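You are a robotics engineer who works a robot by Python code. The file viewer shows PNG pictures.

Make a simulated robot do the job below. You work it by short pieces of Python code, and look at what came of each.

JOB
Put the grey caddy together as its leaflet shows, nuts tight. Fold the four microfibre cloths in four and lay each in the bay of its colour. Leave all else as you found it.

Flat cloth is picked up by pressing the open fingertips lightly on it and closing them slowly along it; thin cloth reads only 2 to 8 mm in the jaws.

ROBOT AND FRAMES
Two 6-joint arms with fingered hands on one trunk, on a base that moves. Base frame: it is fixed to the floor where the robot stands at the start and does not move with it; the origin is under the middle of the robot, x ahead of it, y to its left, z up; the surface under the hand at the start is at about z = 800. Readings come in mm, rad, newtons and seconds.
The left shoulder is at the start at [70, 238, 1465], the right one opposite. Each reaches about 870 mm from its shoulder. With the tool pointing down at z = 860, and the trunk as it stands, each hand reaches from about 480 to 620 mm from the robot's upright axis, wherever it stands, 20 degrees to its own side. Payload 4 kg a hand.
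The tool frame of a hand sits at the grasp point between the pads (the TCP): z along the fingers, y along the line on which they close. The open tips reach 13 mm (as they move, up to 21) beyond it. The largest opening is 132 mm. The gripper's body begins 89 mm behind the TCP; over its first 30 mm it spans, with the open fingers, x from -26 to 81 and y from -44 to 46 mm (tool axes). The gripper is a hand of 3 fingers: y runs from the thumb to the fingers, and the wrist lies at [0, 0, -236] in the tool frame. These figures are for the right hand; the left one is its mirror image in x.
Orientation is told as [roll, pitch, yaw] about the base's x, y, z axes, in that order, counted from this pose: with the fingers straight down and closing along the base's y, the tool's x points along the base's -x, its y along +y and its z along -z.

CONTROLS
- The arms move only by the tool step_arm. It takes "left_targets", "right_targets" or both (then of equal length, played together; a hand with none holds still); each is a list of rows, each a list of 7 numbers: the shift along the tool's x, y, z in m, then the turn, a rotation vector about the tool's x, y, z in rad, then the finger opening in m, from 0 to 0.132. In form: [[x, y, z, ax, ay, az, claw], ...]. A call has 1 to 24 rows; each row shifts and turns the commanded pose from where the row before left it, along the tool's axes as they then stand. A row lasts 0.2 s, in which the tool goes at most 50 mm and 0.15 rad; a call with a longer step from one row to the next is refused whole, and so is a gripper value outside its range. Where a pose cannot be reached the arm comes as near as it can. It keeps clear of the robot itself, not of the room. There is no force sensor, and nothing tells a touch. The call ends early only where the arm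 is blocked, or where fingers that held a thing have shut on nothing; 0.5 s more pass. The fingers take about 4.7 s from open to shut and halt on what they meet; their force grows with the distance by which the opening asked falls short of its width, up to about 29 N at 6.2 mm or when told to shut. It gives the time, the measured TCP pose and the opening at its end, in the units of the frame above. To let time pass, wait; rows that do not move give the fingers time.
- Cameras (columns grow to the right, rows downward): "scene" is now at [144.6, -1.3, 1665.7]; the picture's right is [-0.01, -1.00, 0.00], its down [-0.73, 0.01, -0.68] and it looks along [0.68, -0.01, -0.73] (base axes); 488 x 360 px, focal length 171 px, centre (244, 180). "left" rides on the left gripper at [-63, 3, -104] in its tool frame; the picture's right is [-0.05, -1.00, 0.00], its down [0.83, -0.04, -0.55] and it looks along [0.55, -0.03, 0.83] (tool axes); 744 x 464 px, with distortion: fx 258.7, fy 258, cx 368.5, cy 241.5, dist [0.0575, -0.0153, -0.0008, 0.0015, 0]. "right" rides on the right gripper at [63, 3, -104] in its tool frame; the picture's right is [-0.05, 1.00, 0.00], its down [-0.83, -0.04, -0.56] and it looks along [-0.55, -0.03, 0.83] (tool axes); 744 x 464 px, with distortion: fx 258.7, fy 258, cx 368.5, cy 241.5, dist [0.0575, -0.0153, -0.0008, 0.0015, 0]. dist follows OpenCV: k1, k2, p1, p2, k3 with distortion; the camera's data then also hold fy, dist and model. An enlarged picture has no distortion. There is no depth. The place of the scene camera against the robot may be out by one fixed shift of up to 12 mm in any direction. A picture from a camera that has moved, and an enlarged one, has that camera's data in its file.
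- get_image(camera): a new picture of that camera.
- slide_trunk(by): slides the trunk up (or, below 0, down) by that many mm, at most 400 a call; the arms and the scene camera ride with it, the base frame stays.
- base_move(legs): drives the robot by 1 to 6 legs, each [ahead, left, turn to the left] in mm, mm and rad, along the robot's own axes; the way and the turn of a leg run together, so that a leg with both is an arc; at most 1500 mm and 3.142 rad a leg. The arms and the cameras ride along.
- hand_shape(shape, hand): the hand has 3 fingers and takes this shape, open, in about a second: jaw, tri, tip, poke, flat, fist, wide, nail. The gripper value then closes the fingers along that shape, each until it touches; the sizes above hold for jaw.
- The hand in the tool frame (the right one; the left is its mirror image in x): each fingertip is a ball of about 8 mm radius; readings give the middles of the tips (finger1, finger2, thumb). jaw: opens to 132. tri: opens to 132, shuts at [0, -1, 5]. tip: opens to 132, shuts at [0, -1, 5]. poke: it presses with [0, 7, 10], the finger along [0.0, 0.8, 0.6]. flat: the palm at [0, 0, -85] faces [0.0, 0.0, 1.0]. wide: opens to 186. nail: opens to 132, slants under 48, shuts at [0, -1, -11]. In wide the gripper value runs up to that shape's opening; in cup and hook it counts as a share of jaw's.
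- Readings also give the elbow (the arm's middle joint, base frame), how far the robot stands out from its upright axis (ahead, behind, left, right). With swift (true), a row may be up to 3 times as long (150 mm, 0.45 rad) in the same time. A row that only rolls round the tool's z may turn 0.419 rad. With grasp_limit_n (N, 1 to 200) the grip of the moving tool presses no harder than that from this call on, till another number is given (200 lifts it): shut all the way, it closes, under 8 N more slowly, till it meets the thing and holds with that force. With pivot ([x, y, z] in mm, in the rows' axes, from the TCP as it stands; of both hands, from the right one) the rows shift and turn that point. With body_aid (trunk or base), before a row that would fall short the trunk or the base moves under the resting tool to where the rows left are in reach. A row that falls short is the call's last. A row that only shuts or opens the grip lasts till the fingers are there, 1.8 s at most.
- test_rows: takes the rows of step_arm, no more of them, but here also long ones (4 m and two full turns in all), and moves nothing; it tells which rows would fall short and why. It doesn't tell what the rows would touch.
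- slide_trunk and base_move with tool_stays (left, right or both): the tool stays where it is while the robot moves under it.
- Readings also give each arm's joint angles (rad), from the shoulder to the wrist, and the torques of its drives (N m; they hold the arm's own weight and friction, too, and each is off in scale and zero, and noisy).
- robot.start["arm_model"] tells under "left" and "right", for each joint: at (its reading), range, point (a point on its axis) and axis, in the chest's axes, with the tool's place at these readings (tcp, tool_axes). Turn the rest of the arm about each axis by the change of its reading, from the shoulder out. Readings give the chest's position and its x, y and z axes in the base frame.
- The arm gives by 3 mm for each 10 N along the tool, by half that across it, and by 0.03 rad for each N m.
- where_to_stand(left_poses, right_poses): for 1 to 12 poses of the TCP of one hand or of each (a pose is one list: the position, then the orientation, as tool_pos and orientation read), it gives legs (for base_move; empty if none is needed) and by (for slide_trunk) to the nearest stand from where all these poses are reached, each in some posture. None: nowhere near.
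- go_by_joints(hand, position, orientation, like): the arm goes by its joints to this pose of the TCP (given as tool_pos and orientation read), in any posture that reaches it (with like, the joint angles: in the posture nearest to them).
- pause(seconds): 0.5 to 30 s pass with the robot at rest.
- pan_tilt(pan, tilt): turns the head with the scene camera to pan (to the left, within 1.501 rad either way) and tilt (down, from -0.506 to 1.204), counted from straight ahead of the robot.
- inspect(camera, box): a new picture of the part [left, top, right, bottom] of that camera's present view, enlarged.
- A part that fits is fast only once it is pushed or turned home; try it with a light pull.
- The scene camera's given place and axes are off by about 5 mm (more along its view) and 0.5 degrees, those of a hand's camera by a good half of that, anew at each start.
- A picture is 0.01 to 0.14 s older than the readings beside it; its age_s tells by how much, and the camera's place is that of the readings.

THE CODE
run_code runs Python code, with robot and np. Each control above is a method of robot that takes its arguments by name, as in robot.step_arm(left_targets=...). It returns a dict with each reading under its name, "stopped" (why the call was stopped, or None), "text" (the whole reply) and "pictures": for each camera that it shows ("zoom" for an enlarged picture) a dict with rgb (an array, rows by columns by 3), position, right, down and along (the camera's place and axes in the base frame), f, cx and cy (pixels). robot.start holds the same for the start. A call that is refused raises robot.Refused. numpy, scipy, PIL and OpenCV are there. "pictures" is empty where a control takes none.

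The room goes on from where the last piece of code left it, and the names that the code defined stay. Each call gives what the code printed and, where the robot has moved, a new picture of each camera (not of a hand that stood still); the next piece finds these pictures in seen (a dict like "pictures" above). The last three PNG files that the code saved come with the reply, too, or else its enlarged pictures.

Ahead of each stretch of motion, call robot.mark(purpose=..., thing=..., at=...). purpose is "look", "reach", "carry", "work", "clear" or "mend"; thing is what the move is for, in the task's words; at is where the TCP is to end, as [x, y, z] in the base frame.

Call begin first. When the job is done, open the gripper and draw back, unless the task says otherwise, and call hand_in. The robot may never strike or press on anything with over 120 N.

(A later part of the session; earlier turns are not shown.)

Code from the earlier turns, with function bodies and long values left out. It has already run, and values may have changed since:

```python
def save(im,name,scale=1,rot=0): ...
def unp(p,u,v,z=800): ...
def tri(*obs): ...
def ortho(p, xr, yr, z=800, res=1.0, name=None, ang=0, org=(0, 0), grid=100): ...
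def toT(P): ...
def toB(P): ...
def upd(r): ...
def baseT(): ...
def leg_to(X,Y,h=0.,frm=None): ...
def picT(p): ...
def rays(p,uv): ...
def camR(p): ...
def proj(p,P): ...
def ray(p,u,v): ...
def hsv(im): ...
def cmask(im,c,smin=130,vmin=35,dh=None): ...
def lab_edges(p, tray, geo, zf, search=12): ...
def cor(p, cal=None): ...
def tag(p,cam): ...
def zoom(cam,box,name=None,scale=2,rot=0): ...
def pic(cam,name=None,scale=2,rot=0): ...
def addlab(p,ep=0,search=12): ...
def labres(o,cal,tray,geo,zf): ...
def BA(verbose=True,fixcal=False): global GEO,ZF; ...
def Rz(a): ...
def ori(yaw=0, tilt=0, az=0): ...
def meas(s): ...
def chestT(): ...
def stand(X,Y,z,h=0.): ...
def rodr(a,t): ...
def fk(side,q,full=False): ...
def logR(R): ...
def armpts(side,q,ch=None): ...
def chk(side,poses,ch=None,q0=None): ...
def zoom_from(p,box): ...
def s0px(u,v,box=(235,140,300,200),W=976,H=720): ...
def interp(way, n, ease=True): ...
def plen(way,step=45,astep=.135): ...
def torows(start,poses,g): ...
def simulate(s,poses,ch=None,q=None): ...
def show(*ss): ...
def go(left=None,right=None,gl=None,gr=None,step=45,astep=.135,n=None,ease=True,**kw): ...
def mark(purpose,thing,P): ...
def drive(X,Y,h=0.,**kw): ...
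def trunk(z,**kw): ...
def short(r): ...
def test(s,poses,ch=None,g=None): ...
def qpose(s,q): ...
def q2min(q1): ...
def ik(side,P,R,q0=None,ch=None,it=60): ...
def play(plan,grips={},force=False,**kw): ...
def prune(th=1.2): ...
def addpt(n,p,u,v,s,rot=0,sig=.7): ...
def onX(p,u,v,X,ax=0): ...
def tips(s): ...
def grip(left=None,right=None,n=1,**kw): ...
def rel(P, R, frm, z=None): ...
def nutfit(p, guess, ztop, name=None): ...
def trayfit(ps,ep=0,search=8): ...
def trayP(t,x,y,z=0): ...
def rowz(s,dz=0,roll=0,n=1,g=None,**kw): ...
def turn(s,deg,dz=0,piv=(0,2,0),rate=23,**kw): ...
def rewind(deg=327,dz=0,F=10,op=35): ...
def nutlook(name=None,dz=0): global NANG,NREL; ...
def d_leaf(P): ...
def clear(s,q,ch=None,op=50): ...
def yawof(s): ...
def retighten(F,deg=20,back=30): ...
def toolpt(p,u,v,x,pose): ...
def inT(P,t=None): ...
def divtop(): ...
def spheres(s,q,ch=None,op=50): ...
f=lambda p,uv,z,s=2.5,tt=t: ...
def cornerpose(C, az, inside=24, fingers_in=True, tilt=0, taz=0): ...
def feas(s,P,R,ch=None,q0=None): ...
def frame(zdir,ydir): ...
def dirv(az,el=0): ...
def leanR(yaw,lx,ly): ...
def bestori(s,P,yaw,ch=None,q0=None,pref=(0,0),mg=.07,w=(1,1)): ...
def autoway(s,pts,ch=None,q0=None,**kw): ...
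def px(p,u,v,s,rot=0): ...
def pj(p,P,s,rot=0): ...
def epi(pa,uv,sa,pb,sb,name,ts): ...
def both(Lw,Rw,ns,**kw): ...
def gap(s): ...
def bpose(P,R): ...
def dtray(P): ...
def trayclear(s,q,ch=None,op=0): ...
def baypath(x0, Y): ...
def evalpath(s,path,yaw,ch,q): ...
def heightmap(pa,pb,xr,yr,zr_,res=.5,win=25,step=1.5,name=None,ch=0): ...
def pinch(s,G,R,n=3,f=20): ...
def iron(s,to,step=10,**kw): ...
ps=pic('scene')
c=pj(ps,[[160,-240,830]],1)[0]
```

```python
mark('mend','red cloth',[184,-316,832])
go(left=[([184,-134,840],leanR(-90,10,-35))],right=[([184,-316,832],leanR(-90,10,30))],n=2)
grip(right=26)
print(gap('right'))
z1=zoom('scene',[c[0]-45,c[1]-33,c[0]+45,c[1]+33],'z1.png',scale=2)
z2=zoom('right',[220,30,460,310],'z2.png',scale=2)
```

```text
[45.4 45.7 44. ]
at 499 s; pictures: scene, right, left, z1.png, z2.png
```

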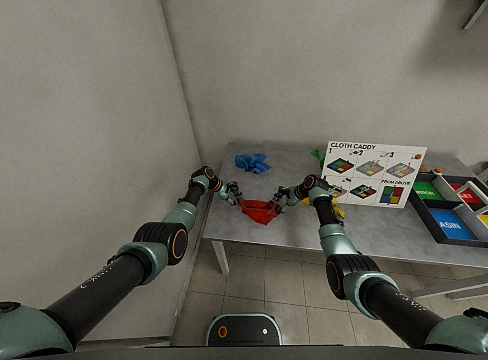

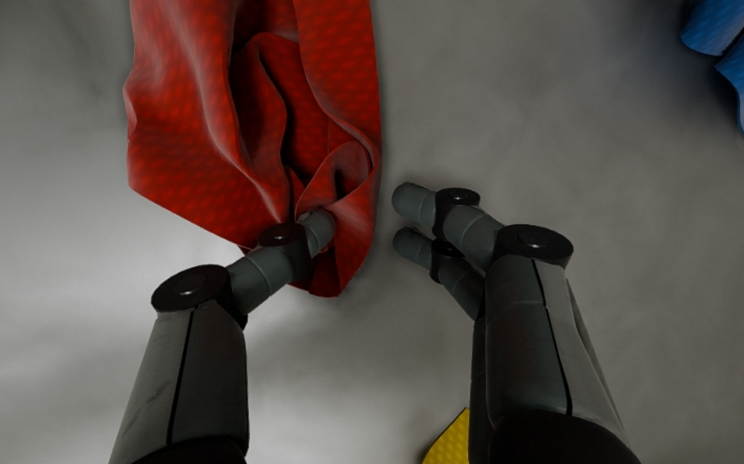

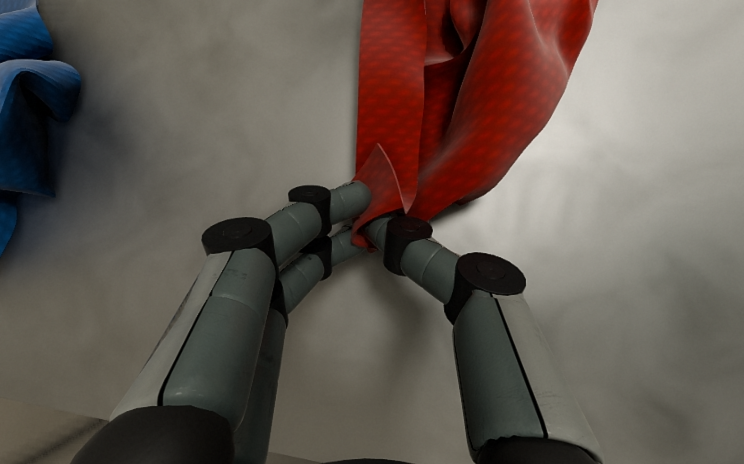

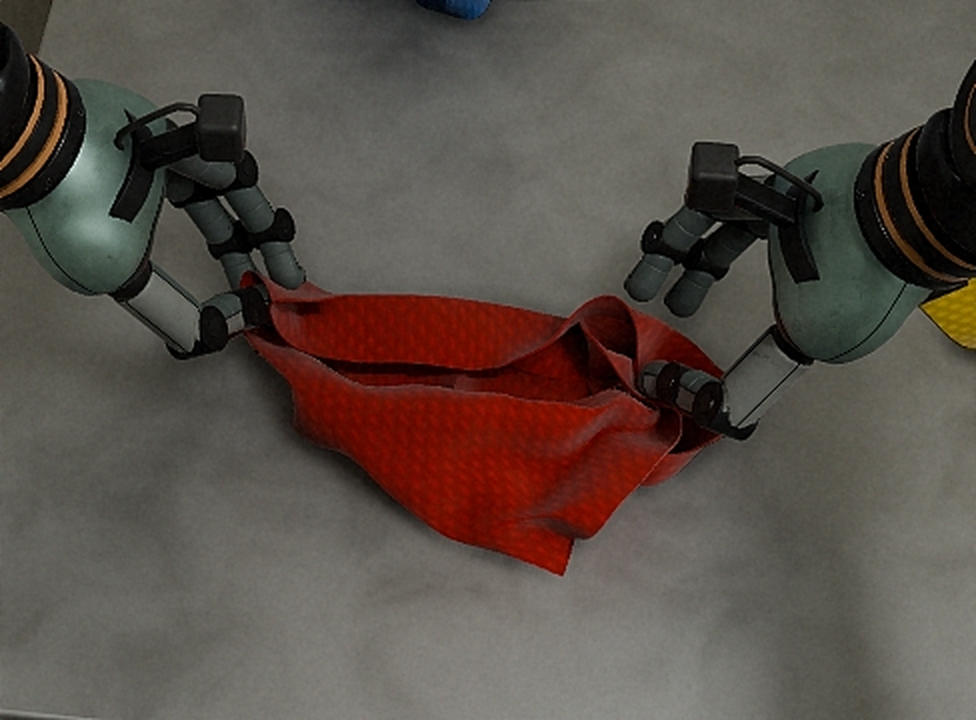

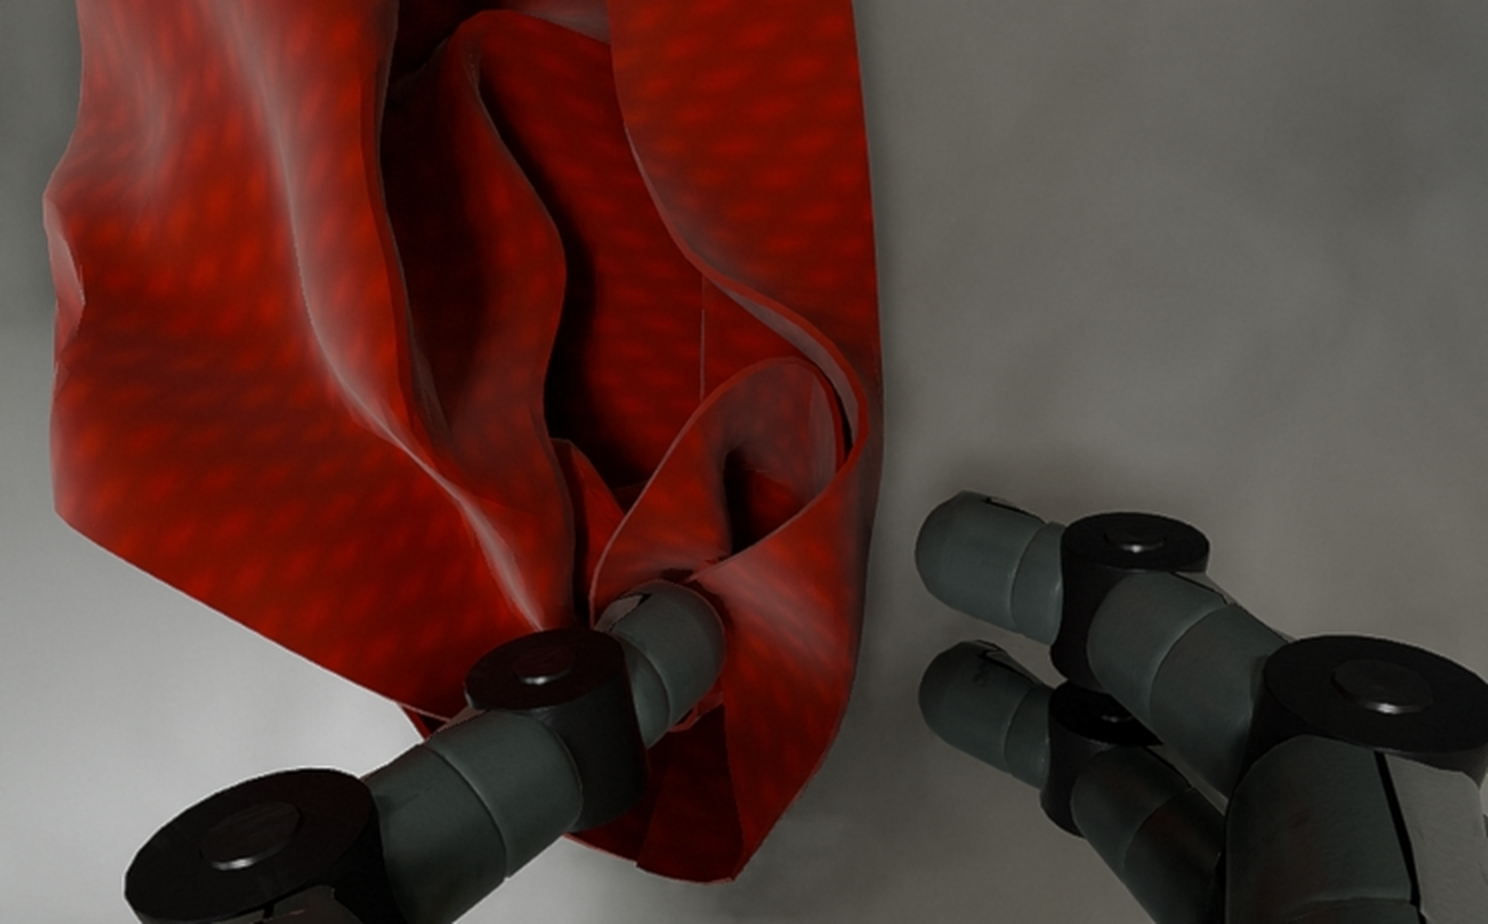

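```python
mark('mend','red cloth',[180,-352,862])
go(right=[([182,-326,856],leanR(-90,10,25)),([180,-352,862],leanR(-90,10,15))],n=3)
z1=zoom('scene',[c[0]-10,c[1]-15,c[0]+40,c[1]+22],'z1.png',scale=2)
z2=zoom('right',[220,30,460,310],'z2.png',scale=2)
z3=pic('left','l.png')
```

```text
at 500 s; pictures: scene, right, z1.png, z2.png, l.png
```

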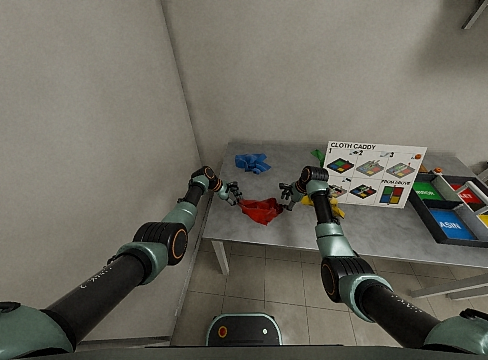

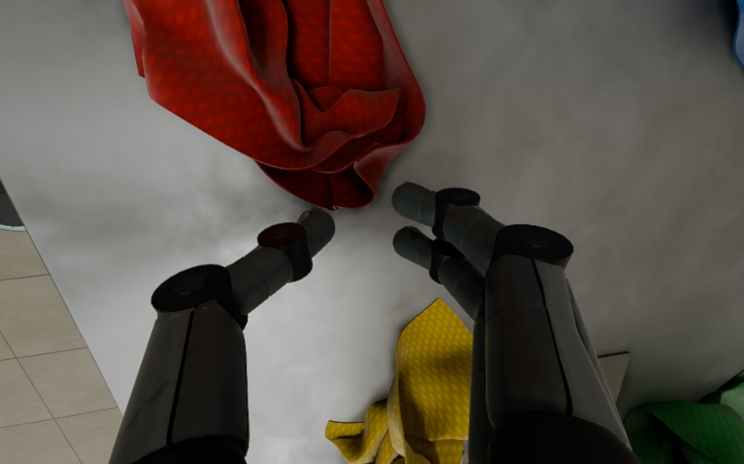

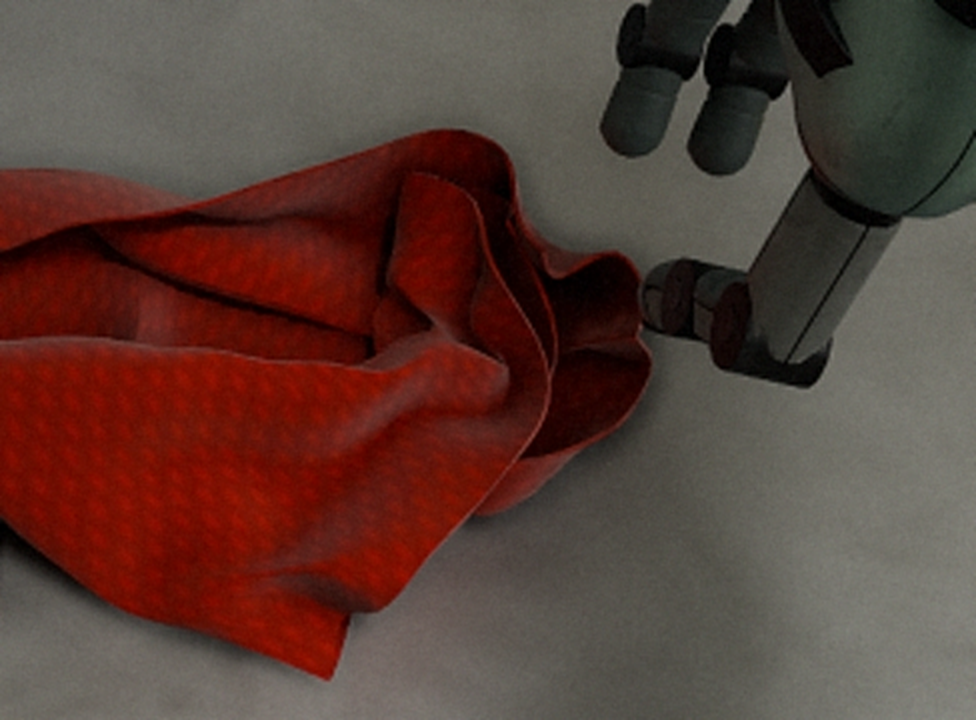

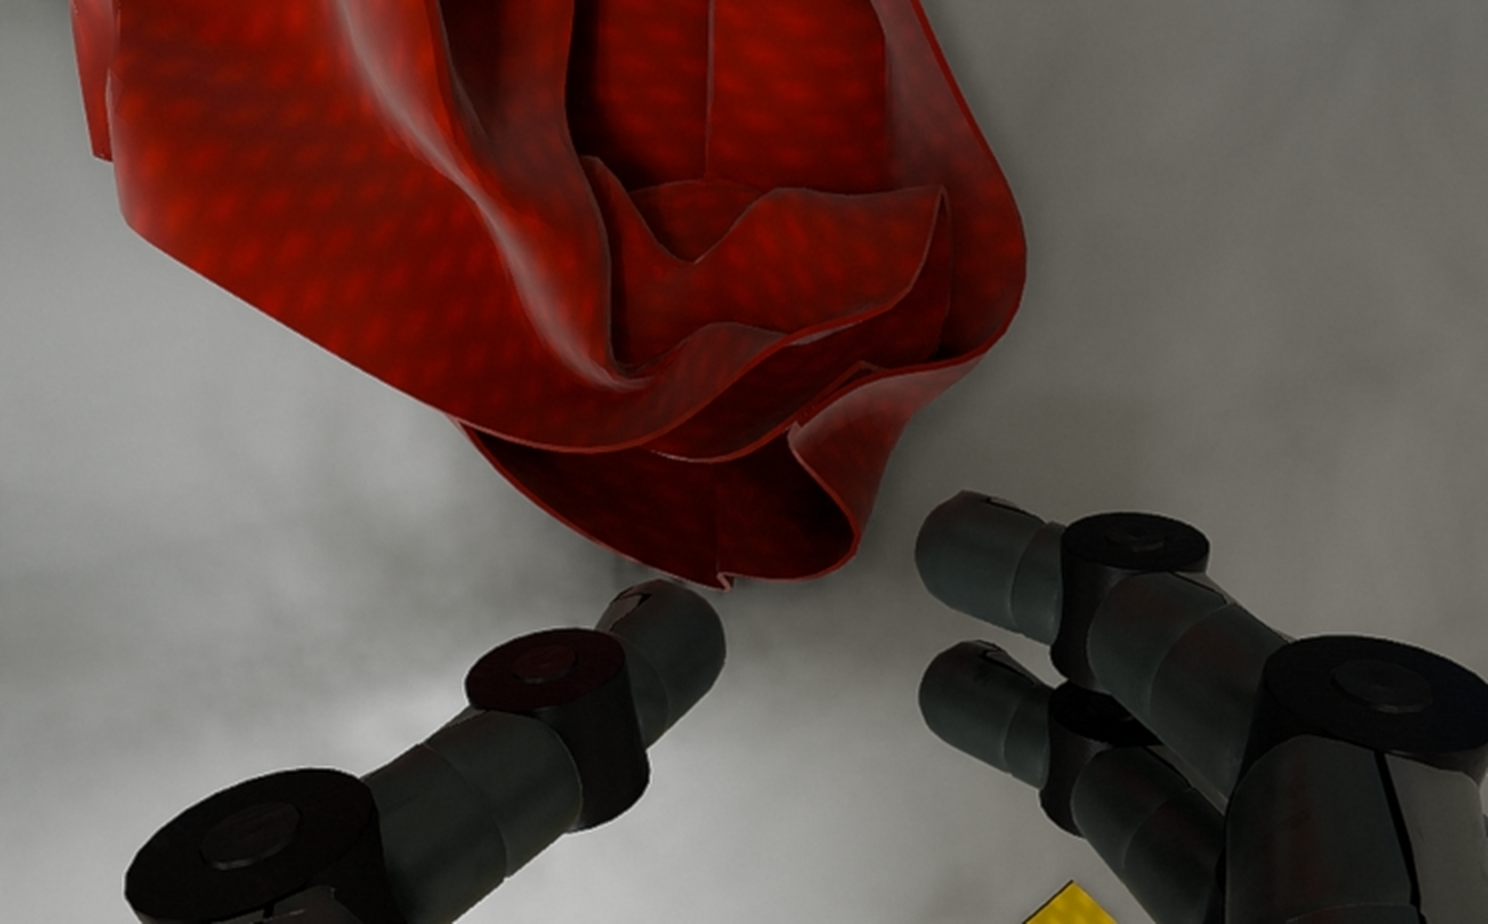

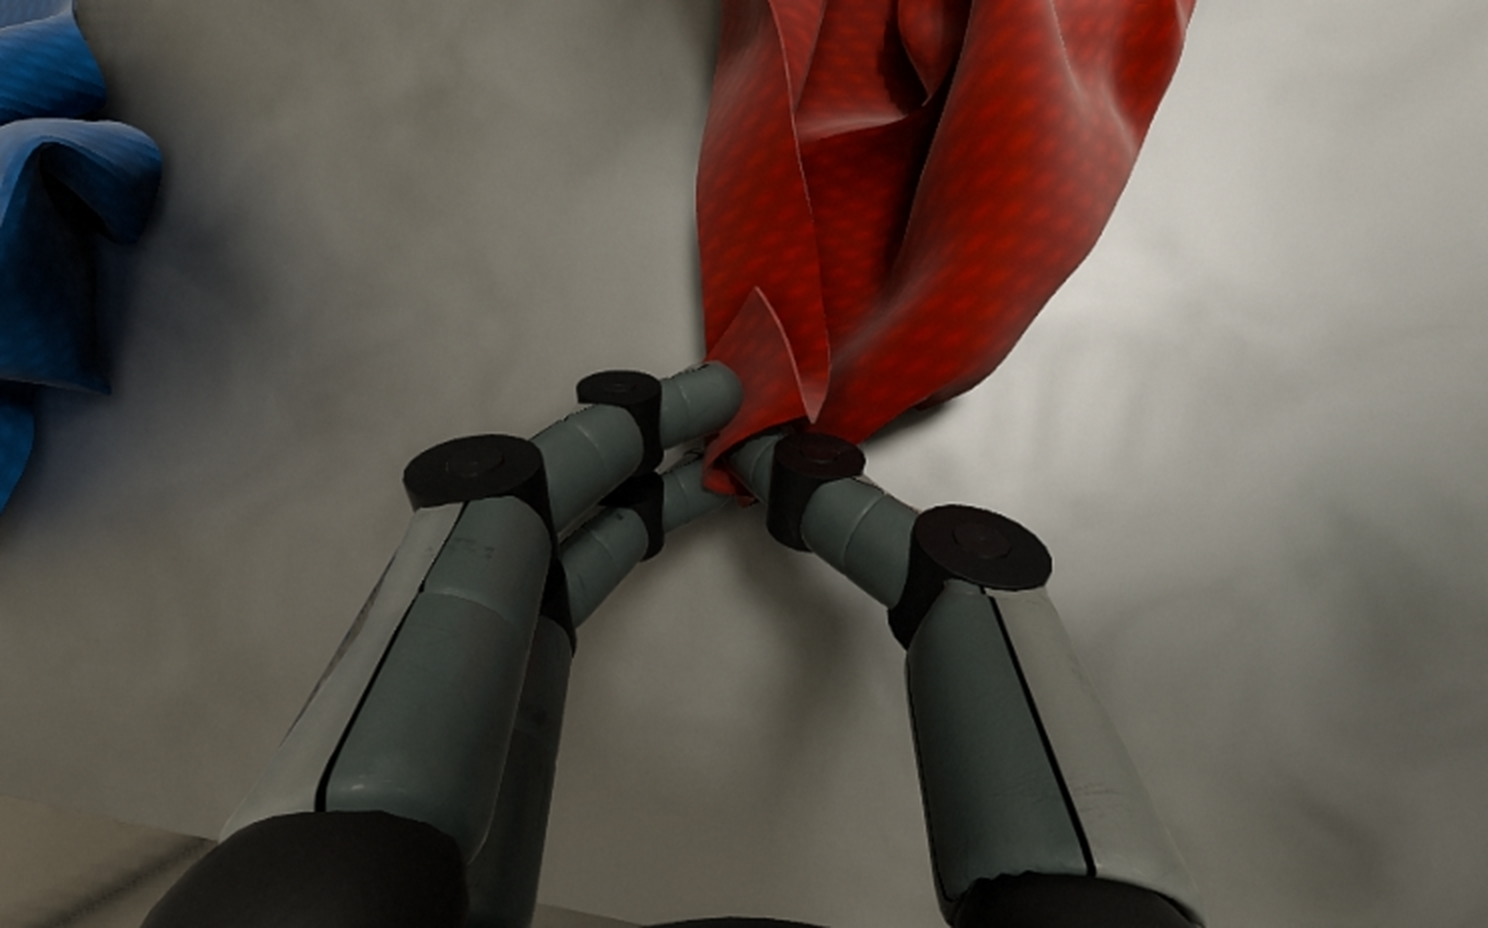

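```python
z4=zoom('right',[310,110,430,220],'z4.png',scale=2)
z5=zoom('scene',[c[0]+8,c[1]-10,c[0]+32,c[1]+10],'z5.png',scale=2)
for nm,a,b in [('pt',(790,432),(553,275)),('notch',(725,582),(645,342)),('loop',(852,545),(625,255)),('bulge',(1022,250),(490,140)),('inner',(942,188),(410,175))]:
    print(nm,tri(px(z2,*a,2),px(z1,*b,2)))
print(tips('right'))
```

```text
pt (array([ 180.8, -324.7,  825.7]), [0.7, 0.7])
notch (array([ 167.6, -348.9,  819.2]), [0.1, 0.1])
loop (array([ 190.4, -344. ,  823. ]), [0.0, 0.0])
bulge (array([ 211.7, -304.7,  842.5]), [4.4, 4.4])
inner (array([ 208. , -289.7,  824.9]), [0.2, 0.2])
[[ 199.9 -340.2  864. ]
 [ 200.6 -362.9  857.3]
 [ 156.8 -350.3  854.1]]
at 500 s; pictures: z4.png, z5.png
```

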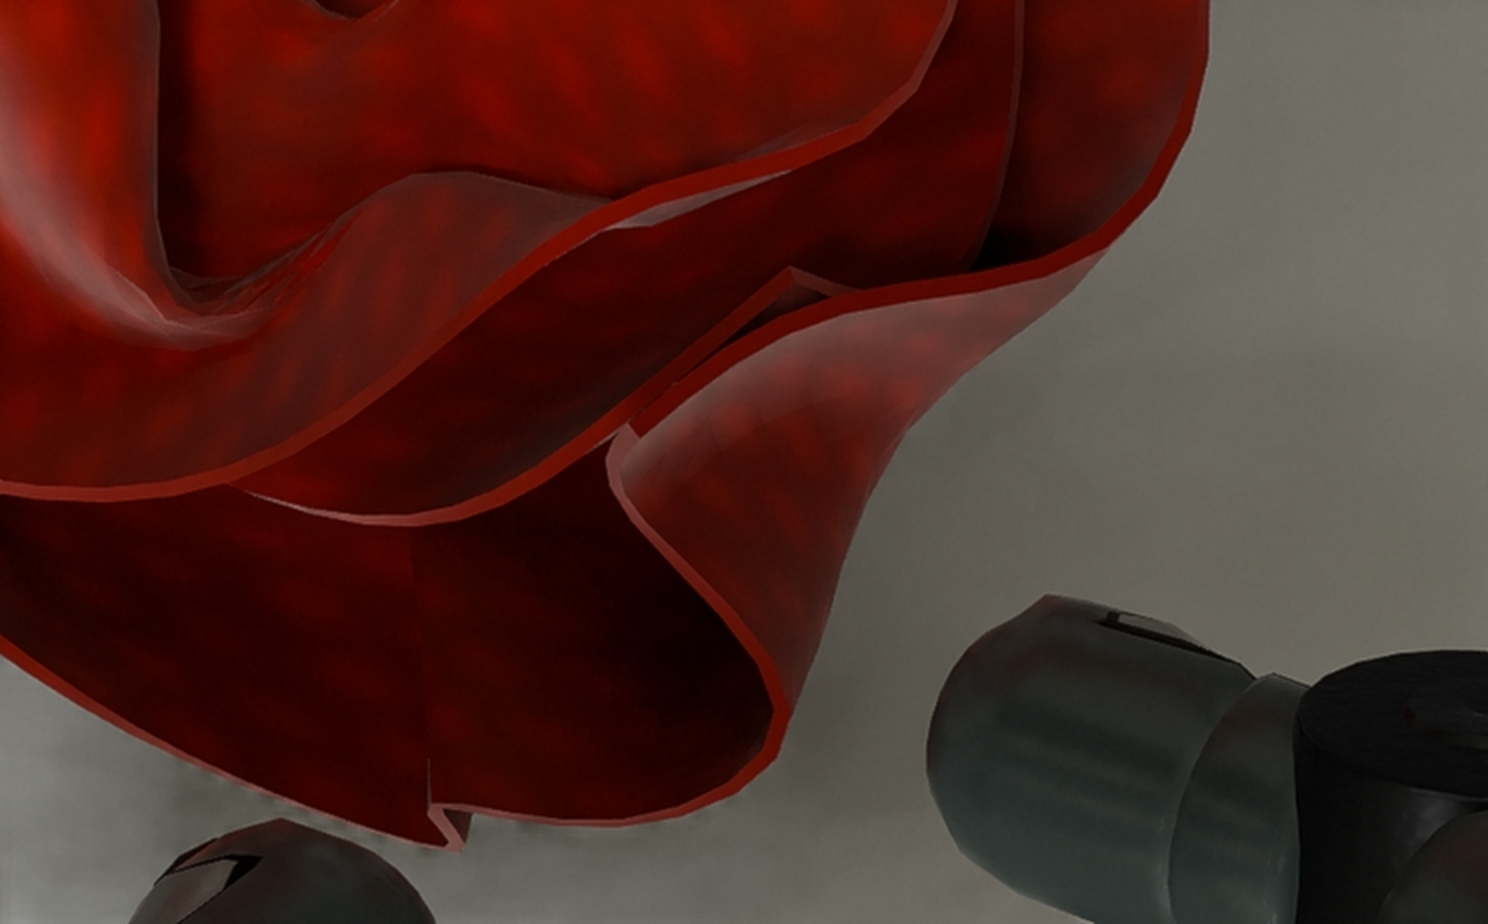

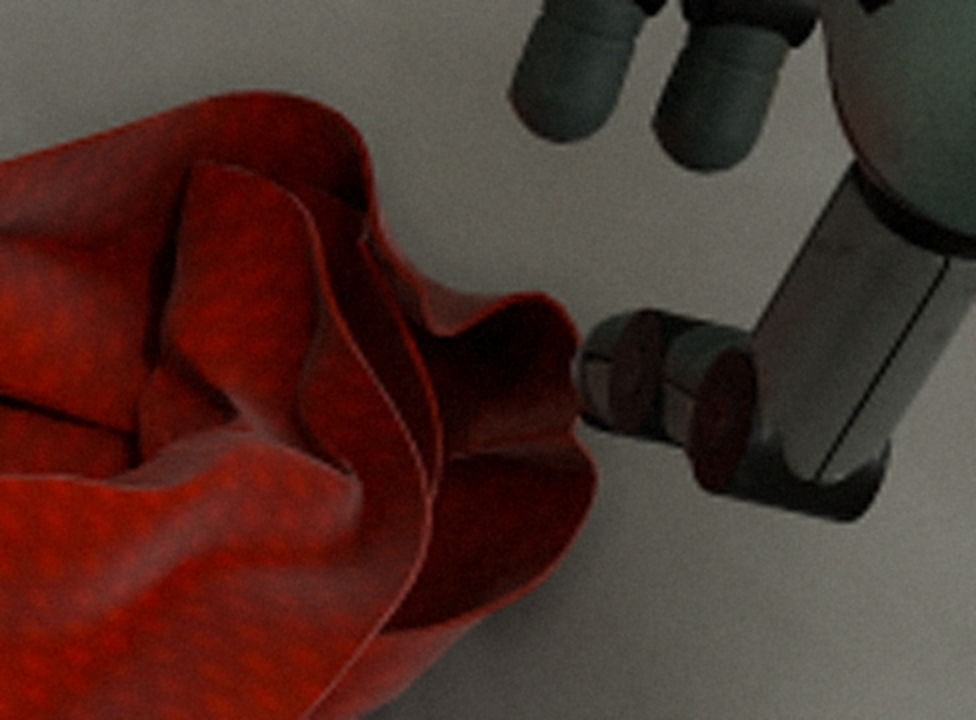

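```python
mark('mend','red cloth',[187,-338,819])
Rg=leanR(-90,5,20)
go(right=[([186,-346,842],Rg),([187,-338,819],Rg)],gr=14,n=4)
print(tips('right'))
z4=zoom('right',[280,110,460,290],'z4.png',scale=2)
z5=zoom('scene',[c[0]+2,c[1]-14,c[0]+38,c[1]+14],'z5.png',scale=2)
```

```text
[[ 200.6 -325.   819.7]
 [ 201.3 -347.8  810.6]
 [ 173.7 -336.9  814.9]]
at 502 s; pictures: scene, right, z4.png, z5.png
```

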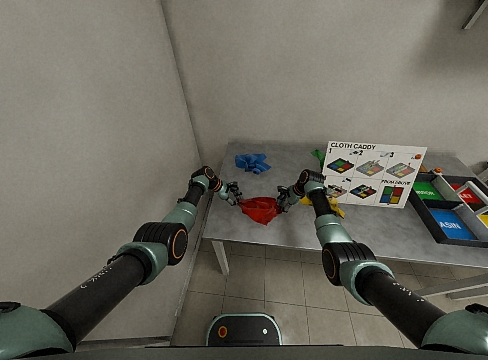

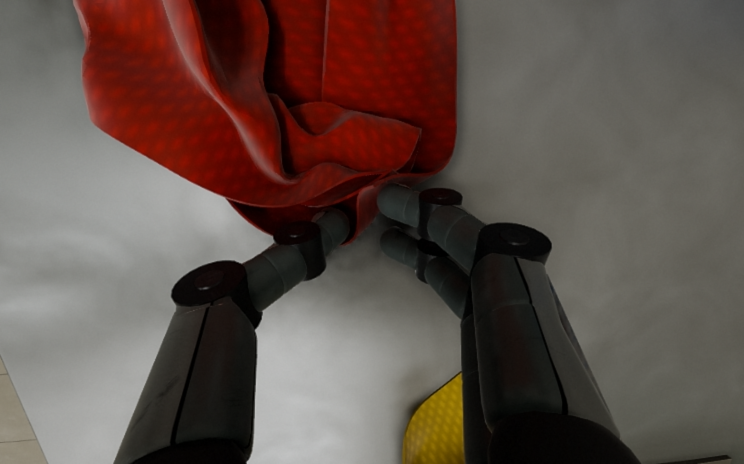

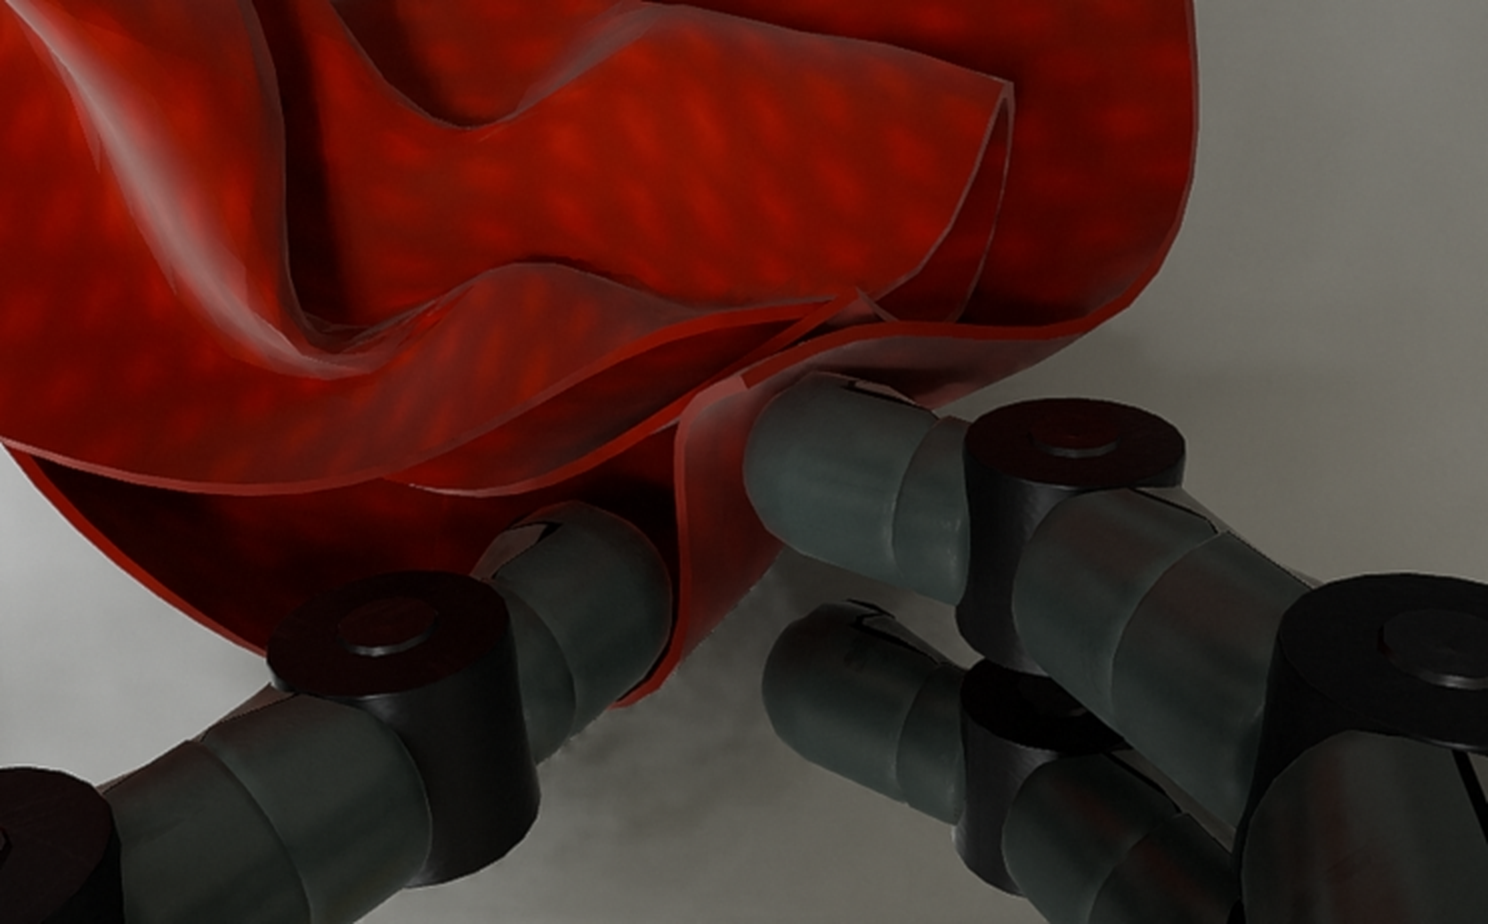

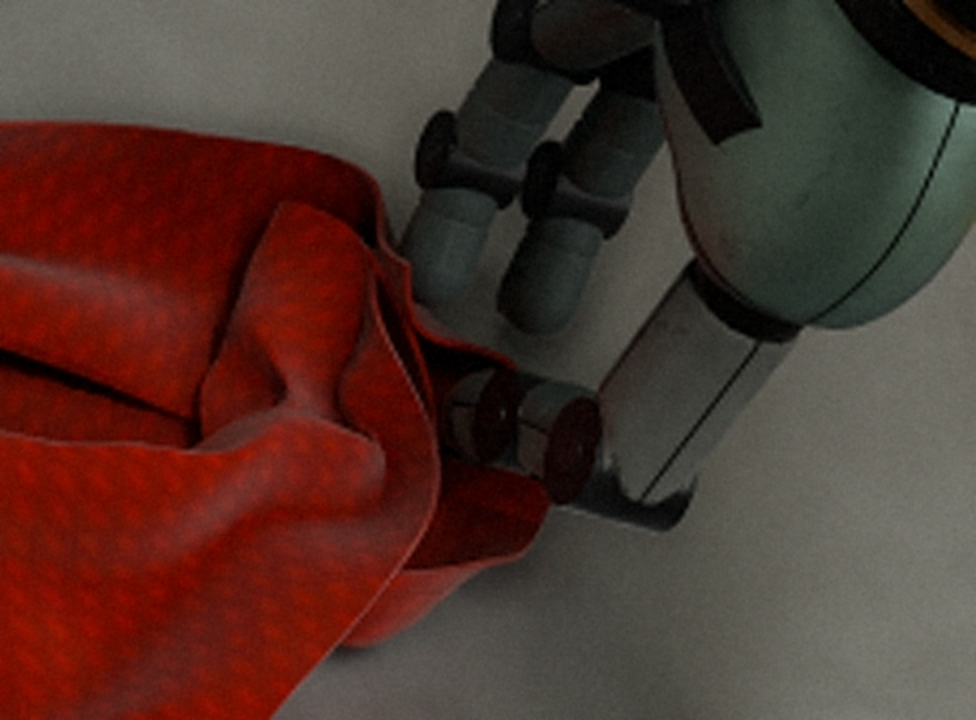

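```python
mark('mend','red cloth',[120,-335,1075])
grip(right=0,grasp_limit_n=7);grip(right=0,grasp_limit_n=20);print(gap('right'))
if gap('right')[2]>9:
    go(left=[([165,-130,900],leanR(-90,10,-38)),([120,-122,1090],leanR(-90,10,-45))],right=[([168,-338,890],leanR(-90,8,25)),([120,-335,1090],leanR(-90,10,35))])
    print(gap('left'),gap('right'))
z1=zoom('scene',[215,155,315,235],'z1.png',scale=2)
pr=pic('right','r.png');pl=pic('left','l.png')
```

```text
[14.1 13.9  7.2]
at 505 s; pictures: scene, right, z1.png, r.png, l.png
```

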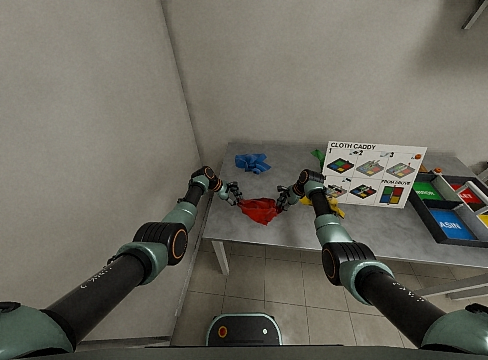

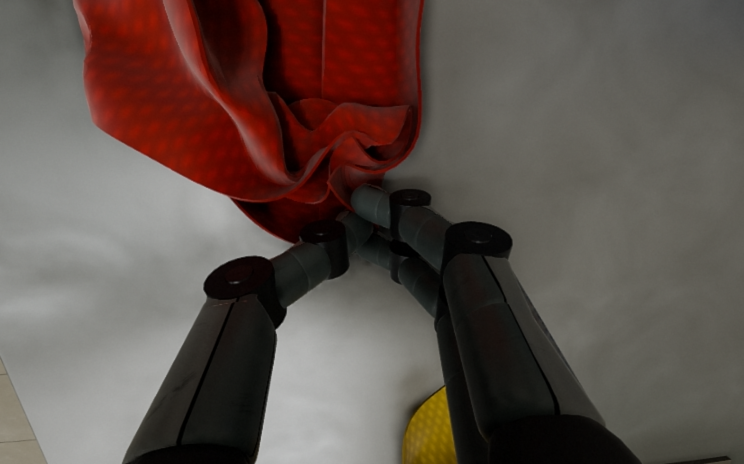

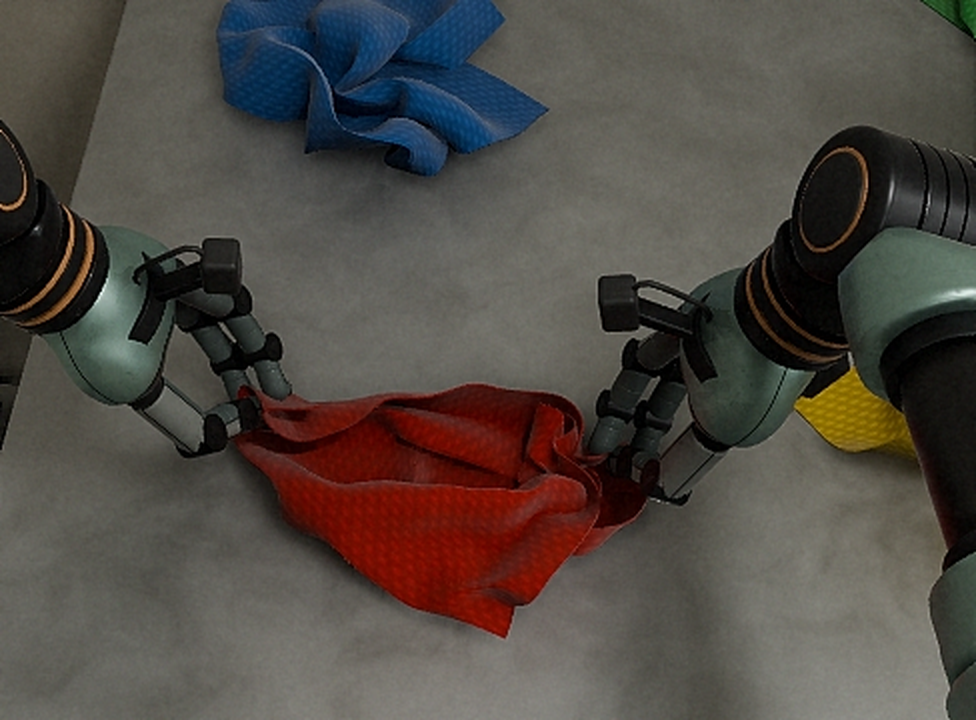

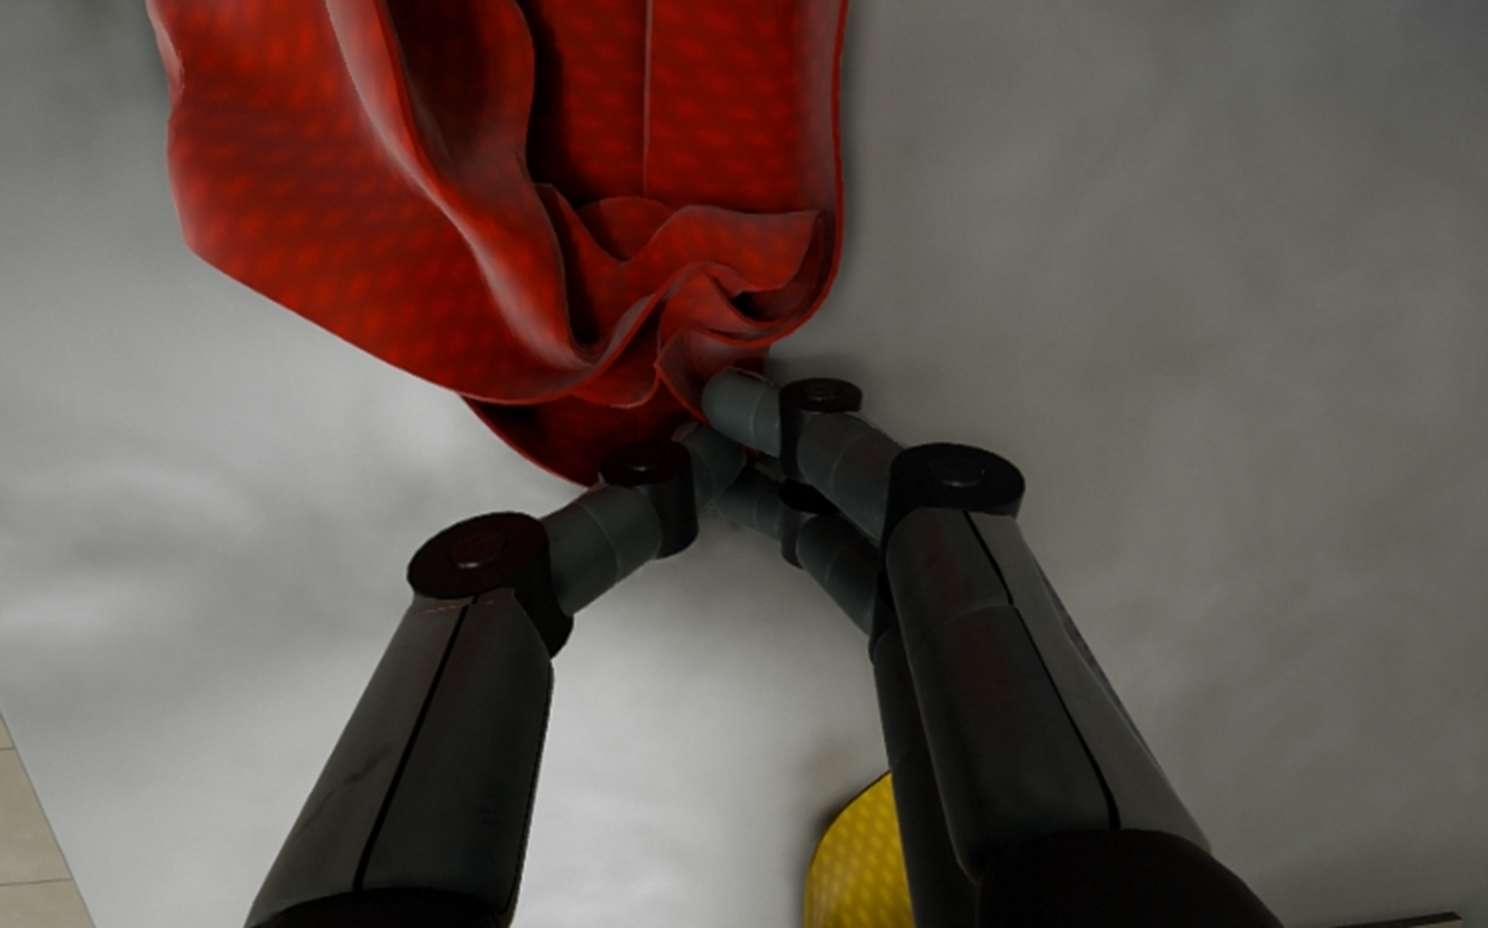

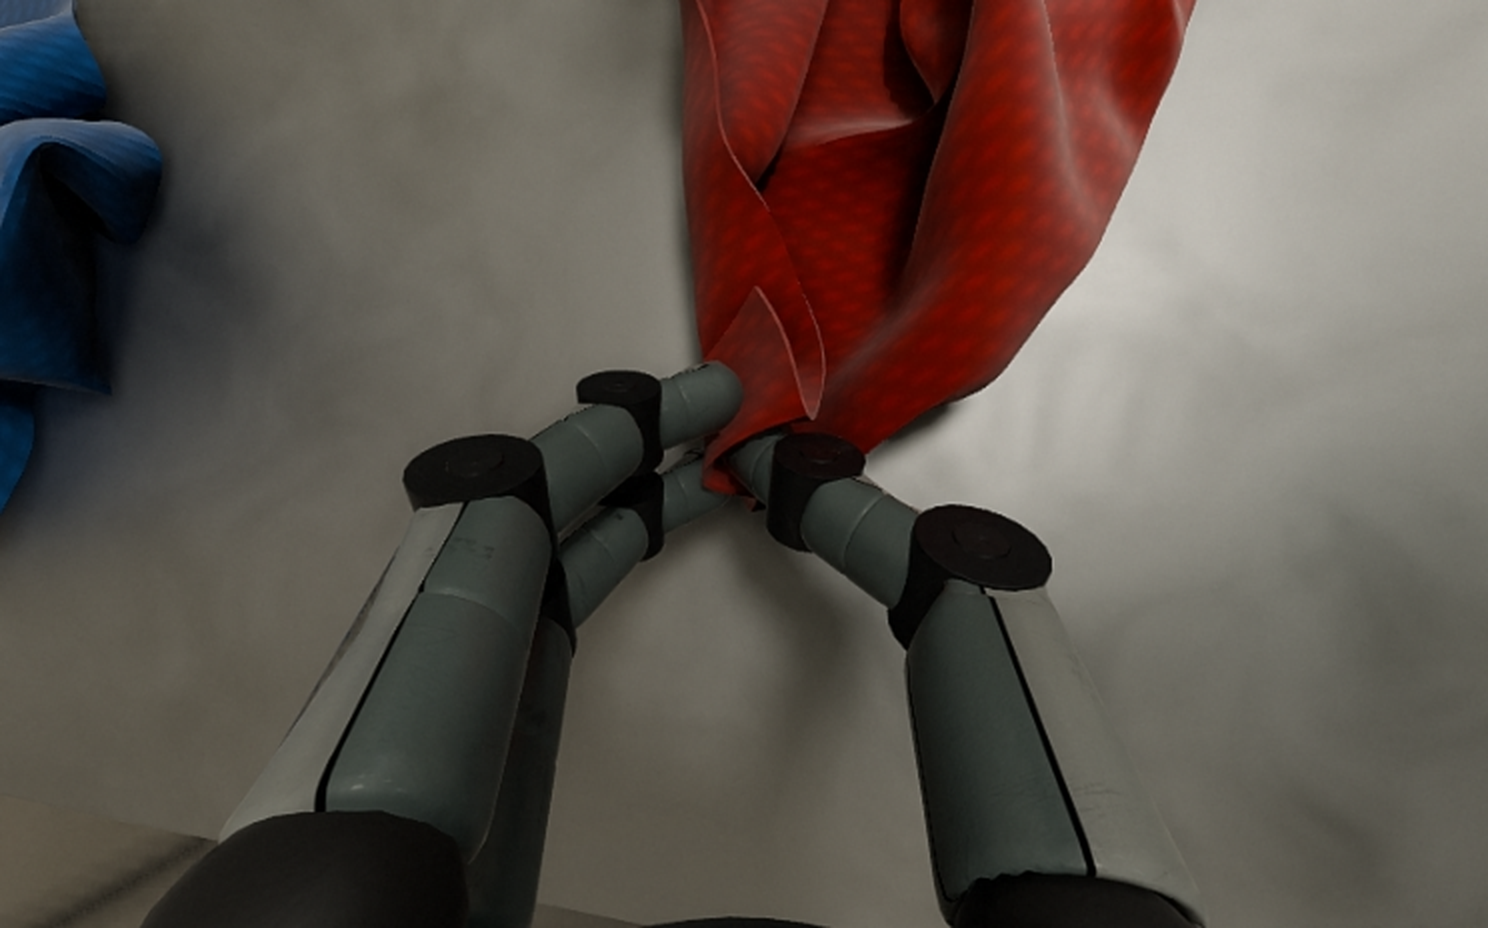

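```python
mark('mend','red cloth',[180,-340,860])
go(left=[([180,-132,865],leanR(-90,10,-36))],right=[([182,-340,860],leanR(-90,6,22))],n=4)
print(gap('right'))
z4=zoom('right',[280,110,460,290],'z4.png',scale=2)
z1=zoom('scene',[c[0]-45,c[1]-33,c[0]+45,c[1]+33],'z1.png',scale=2)
```

```text
[14.1 13.9  7.2]
at 507 s; pictures: scene, right, left, z4.png, z1.png
```

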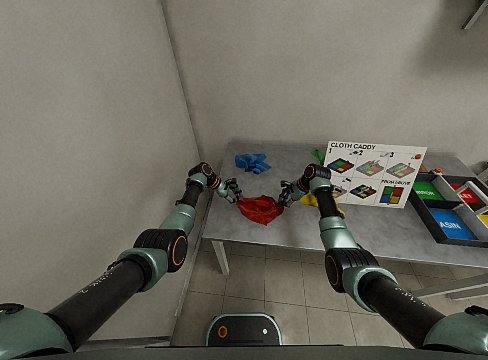

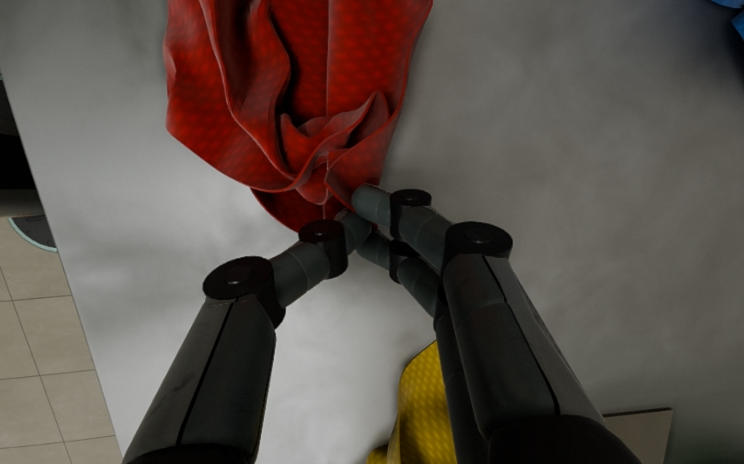

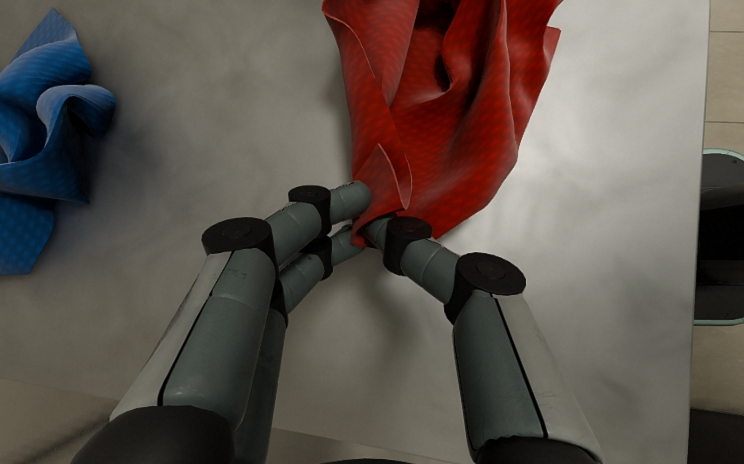

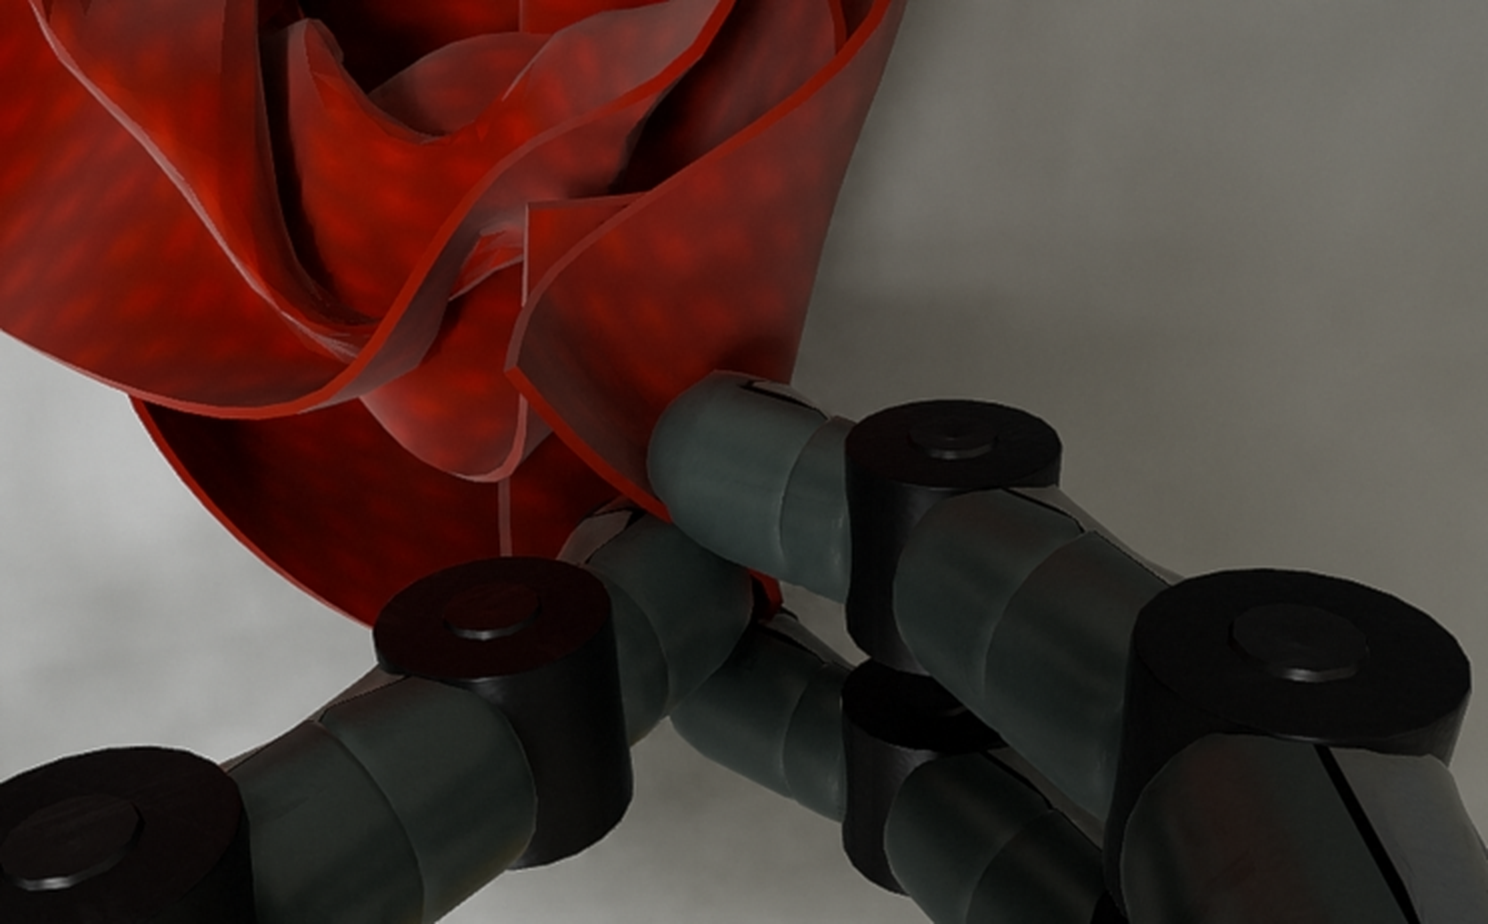

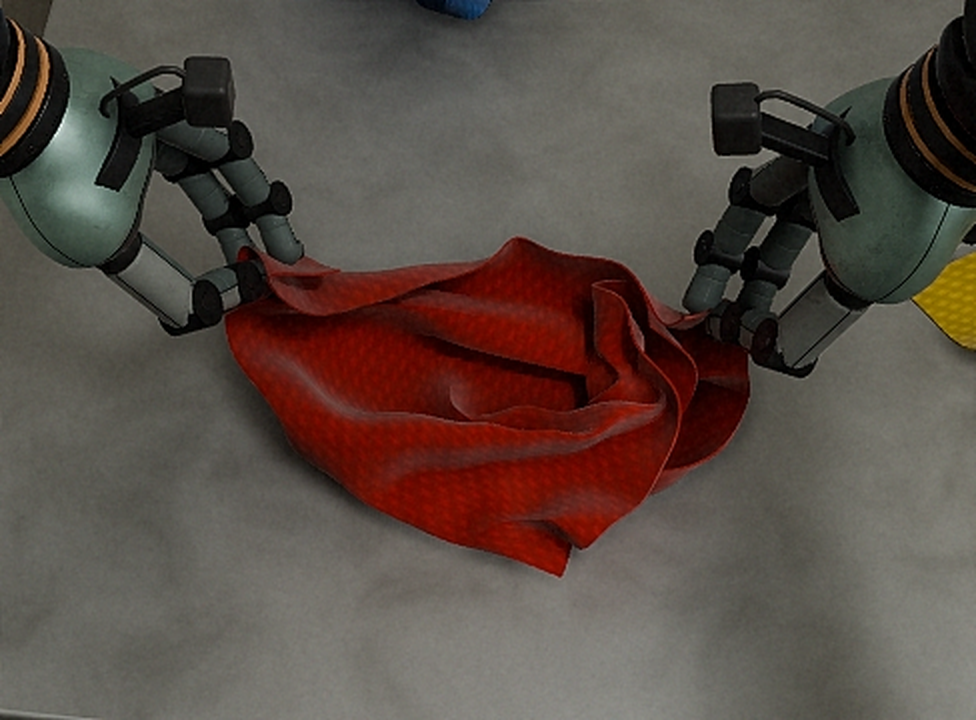

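```python
mark('mend','red cloth',[100,-342,1110])
go(left=[([160,-124,930],leanR(-90,10,-39)),([100,-116,1110],leanR(-90,10,-45))],right=[([160,-341,930],leanR(-90,8,26)),([100,-342,1110],leanR(-90,10,35))])
print(gap('left'),gap('right'))
z1=zoom('scene',[205,150,315,235],'z1.png',scale=2)
pr=pic('right','r.png');pl=pic('left','l.png')
```

```text
[19.  18.3 14.2] [13.3 13.9  7. ]
at 510 s; pictures: scene, right, left, z1.png, r.png, l.png
```

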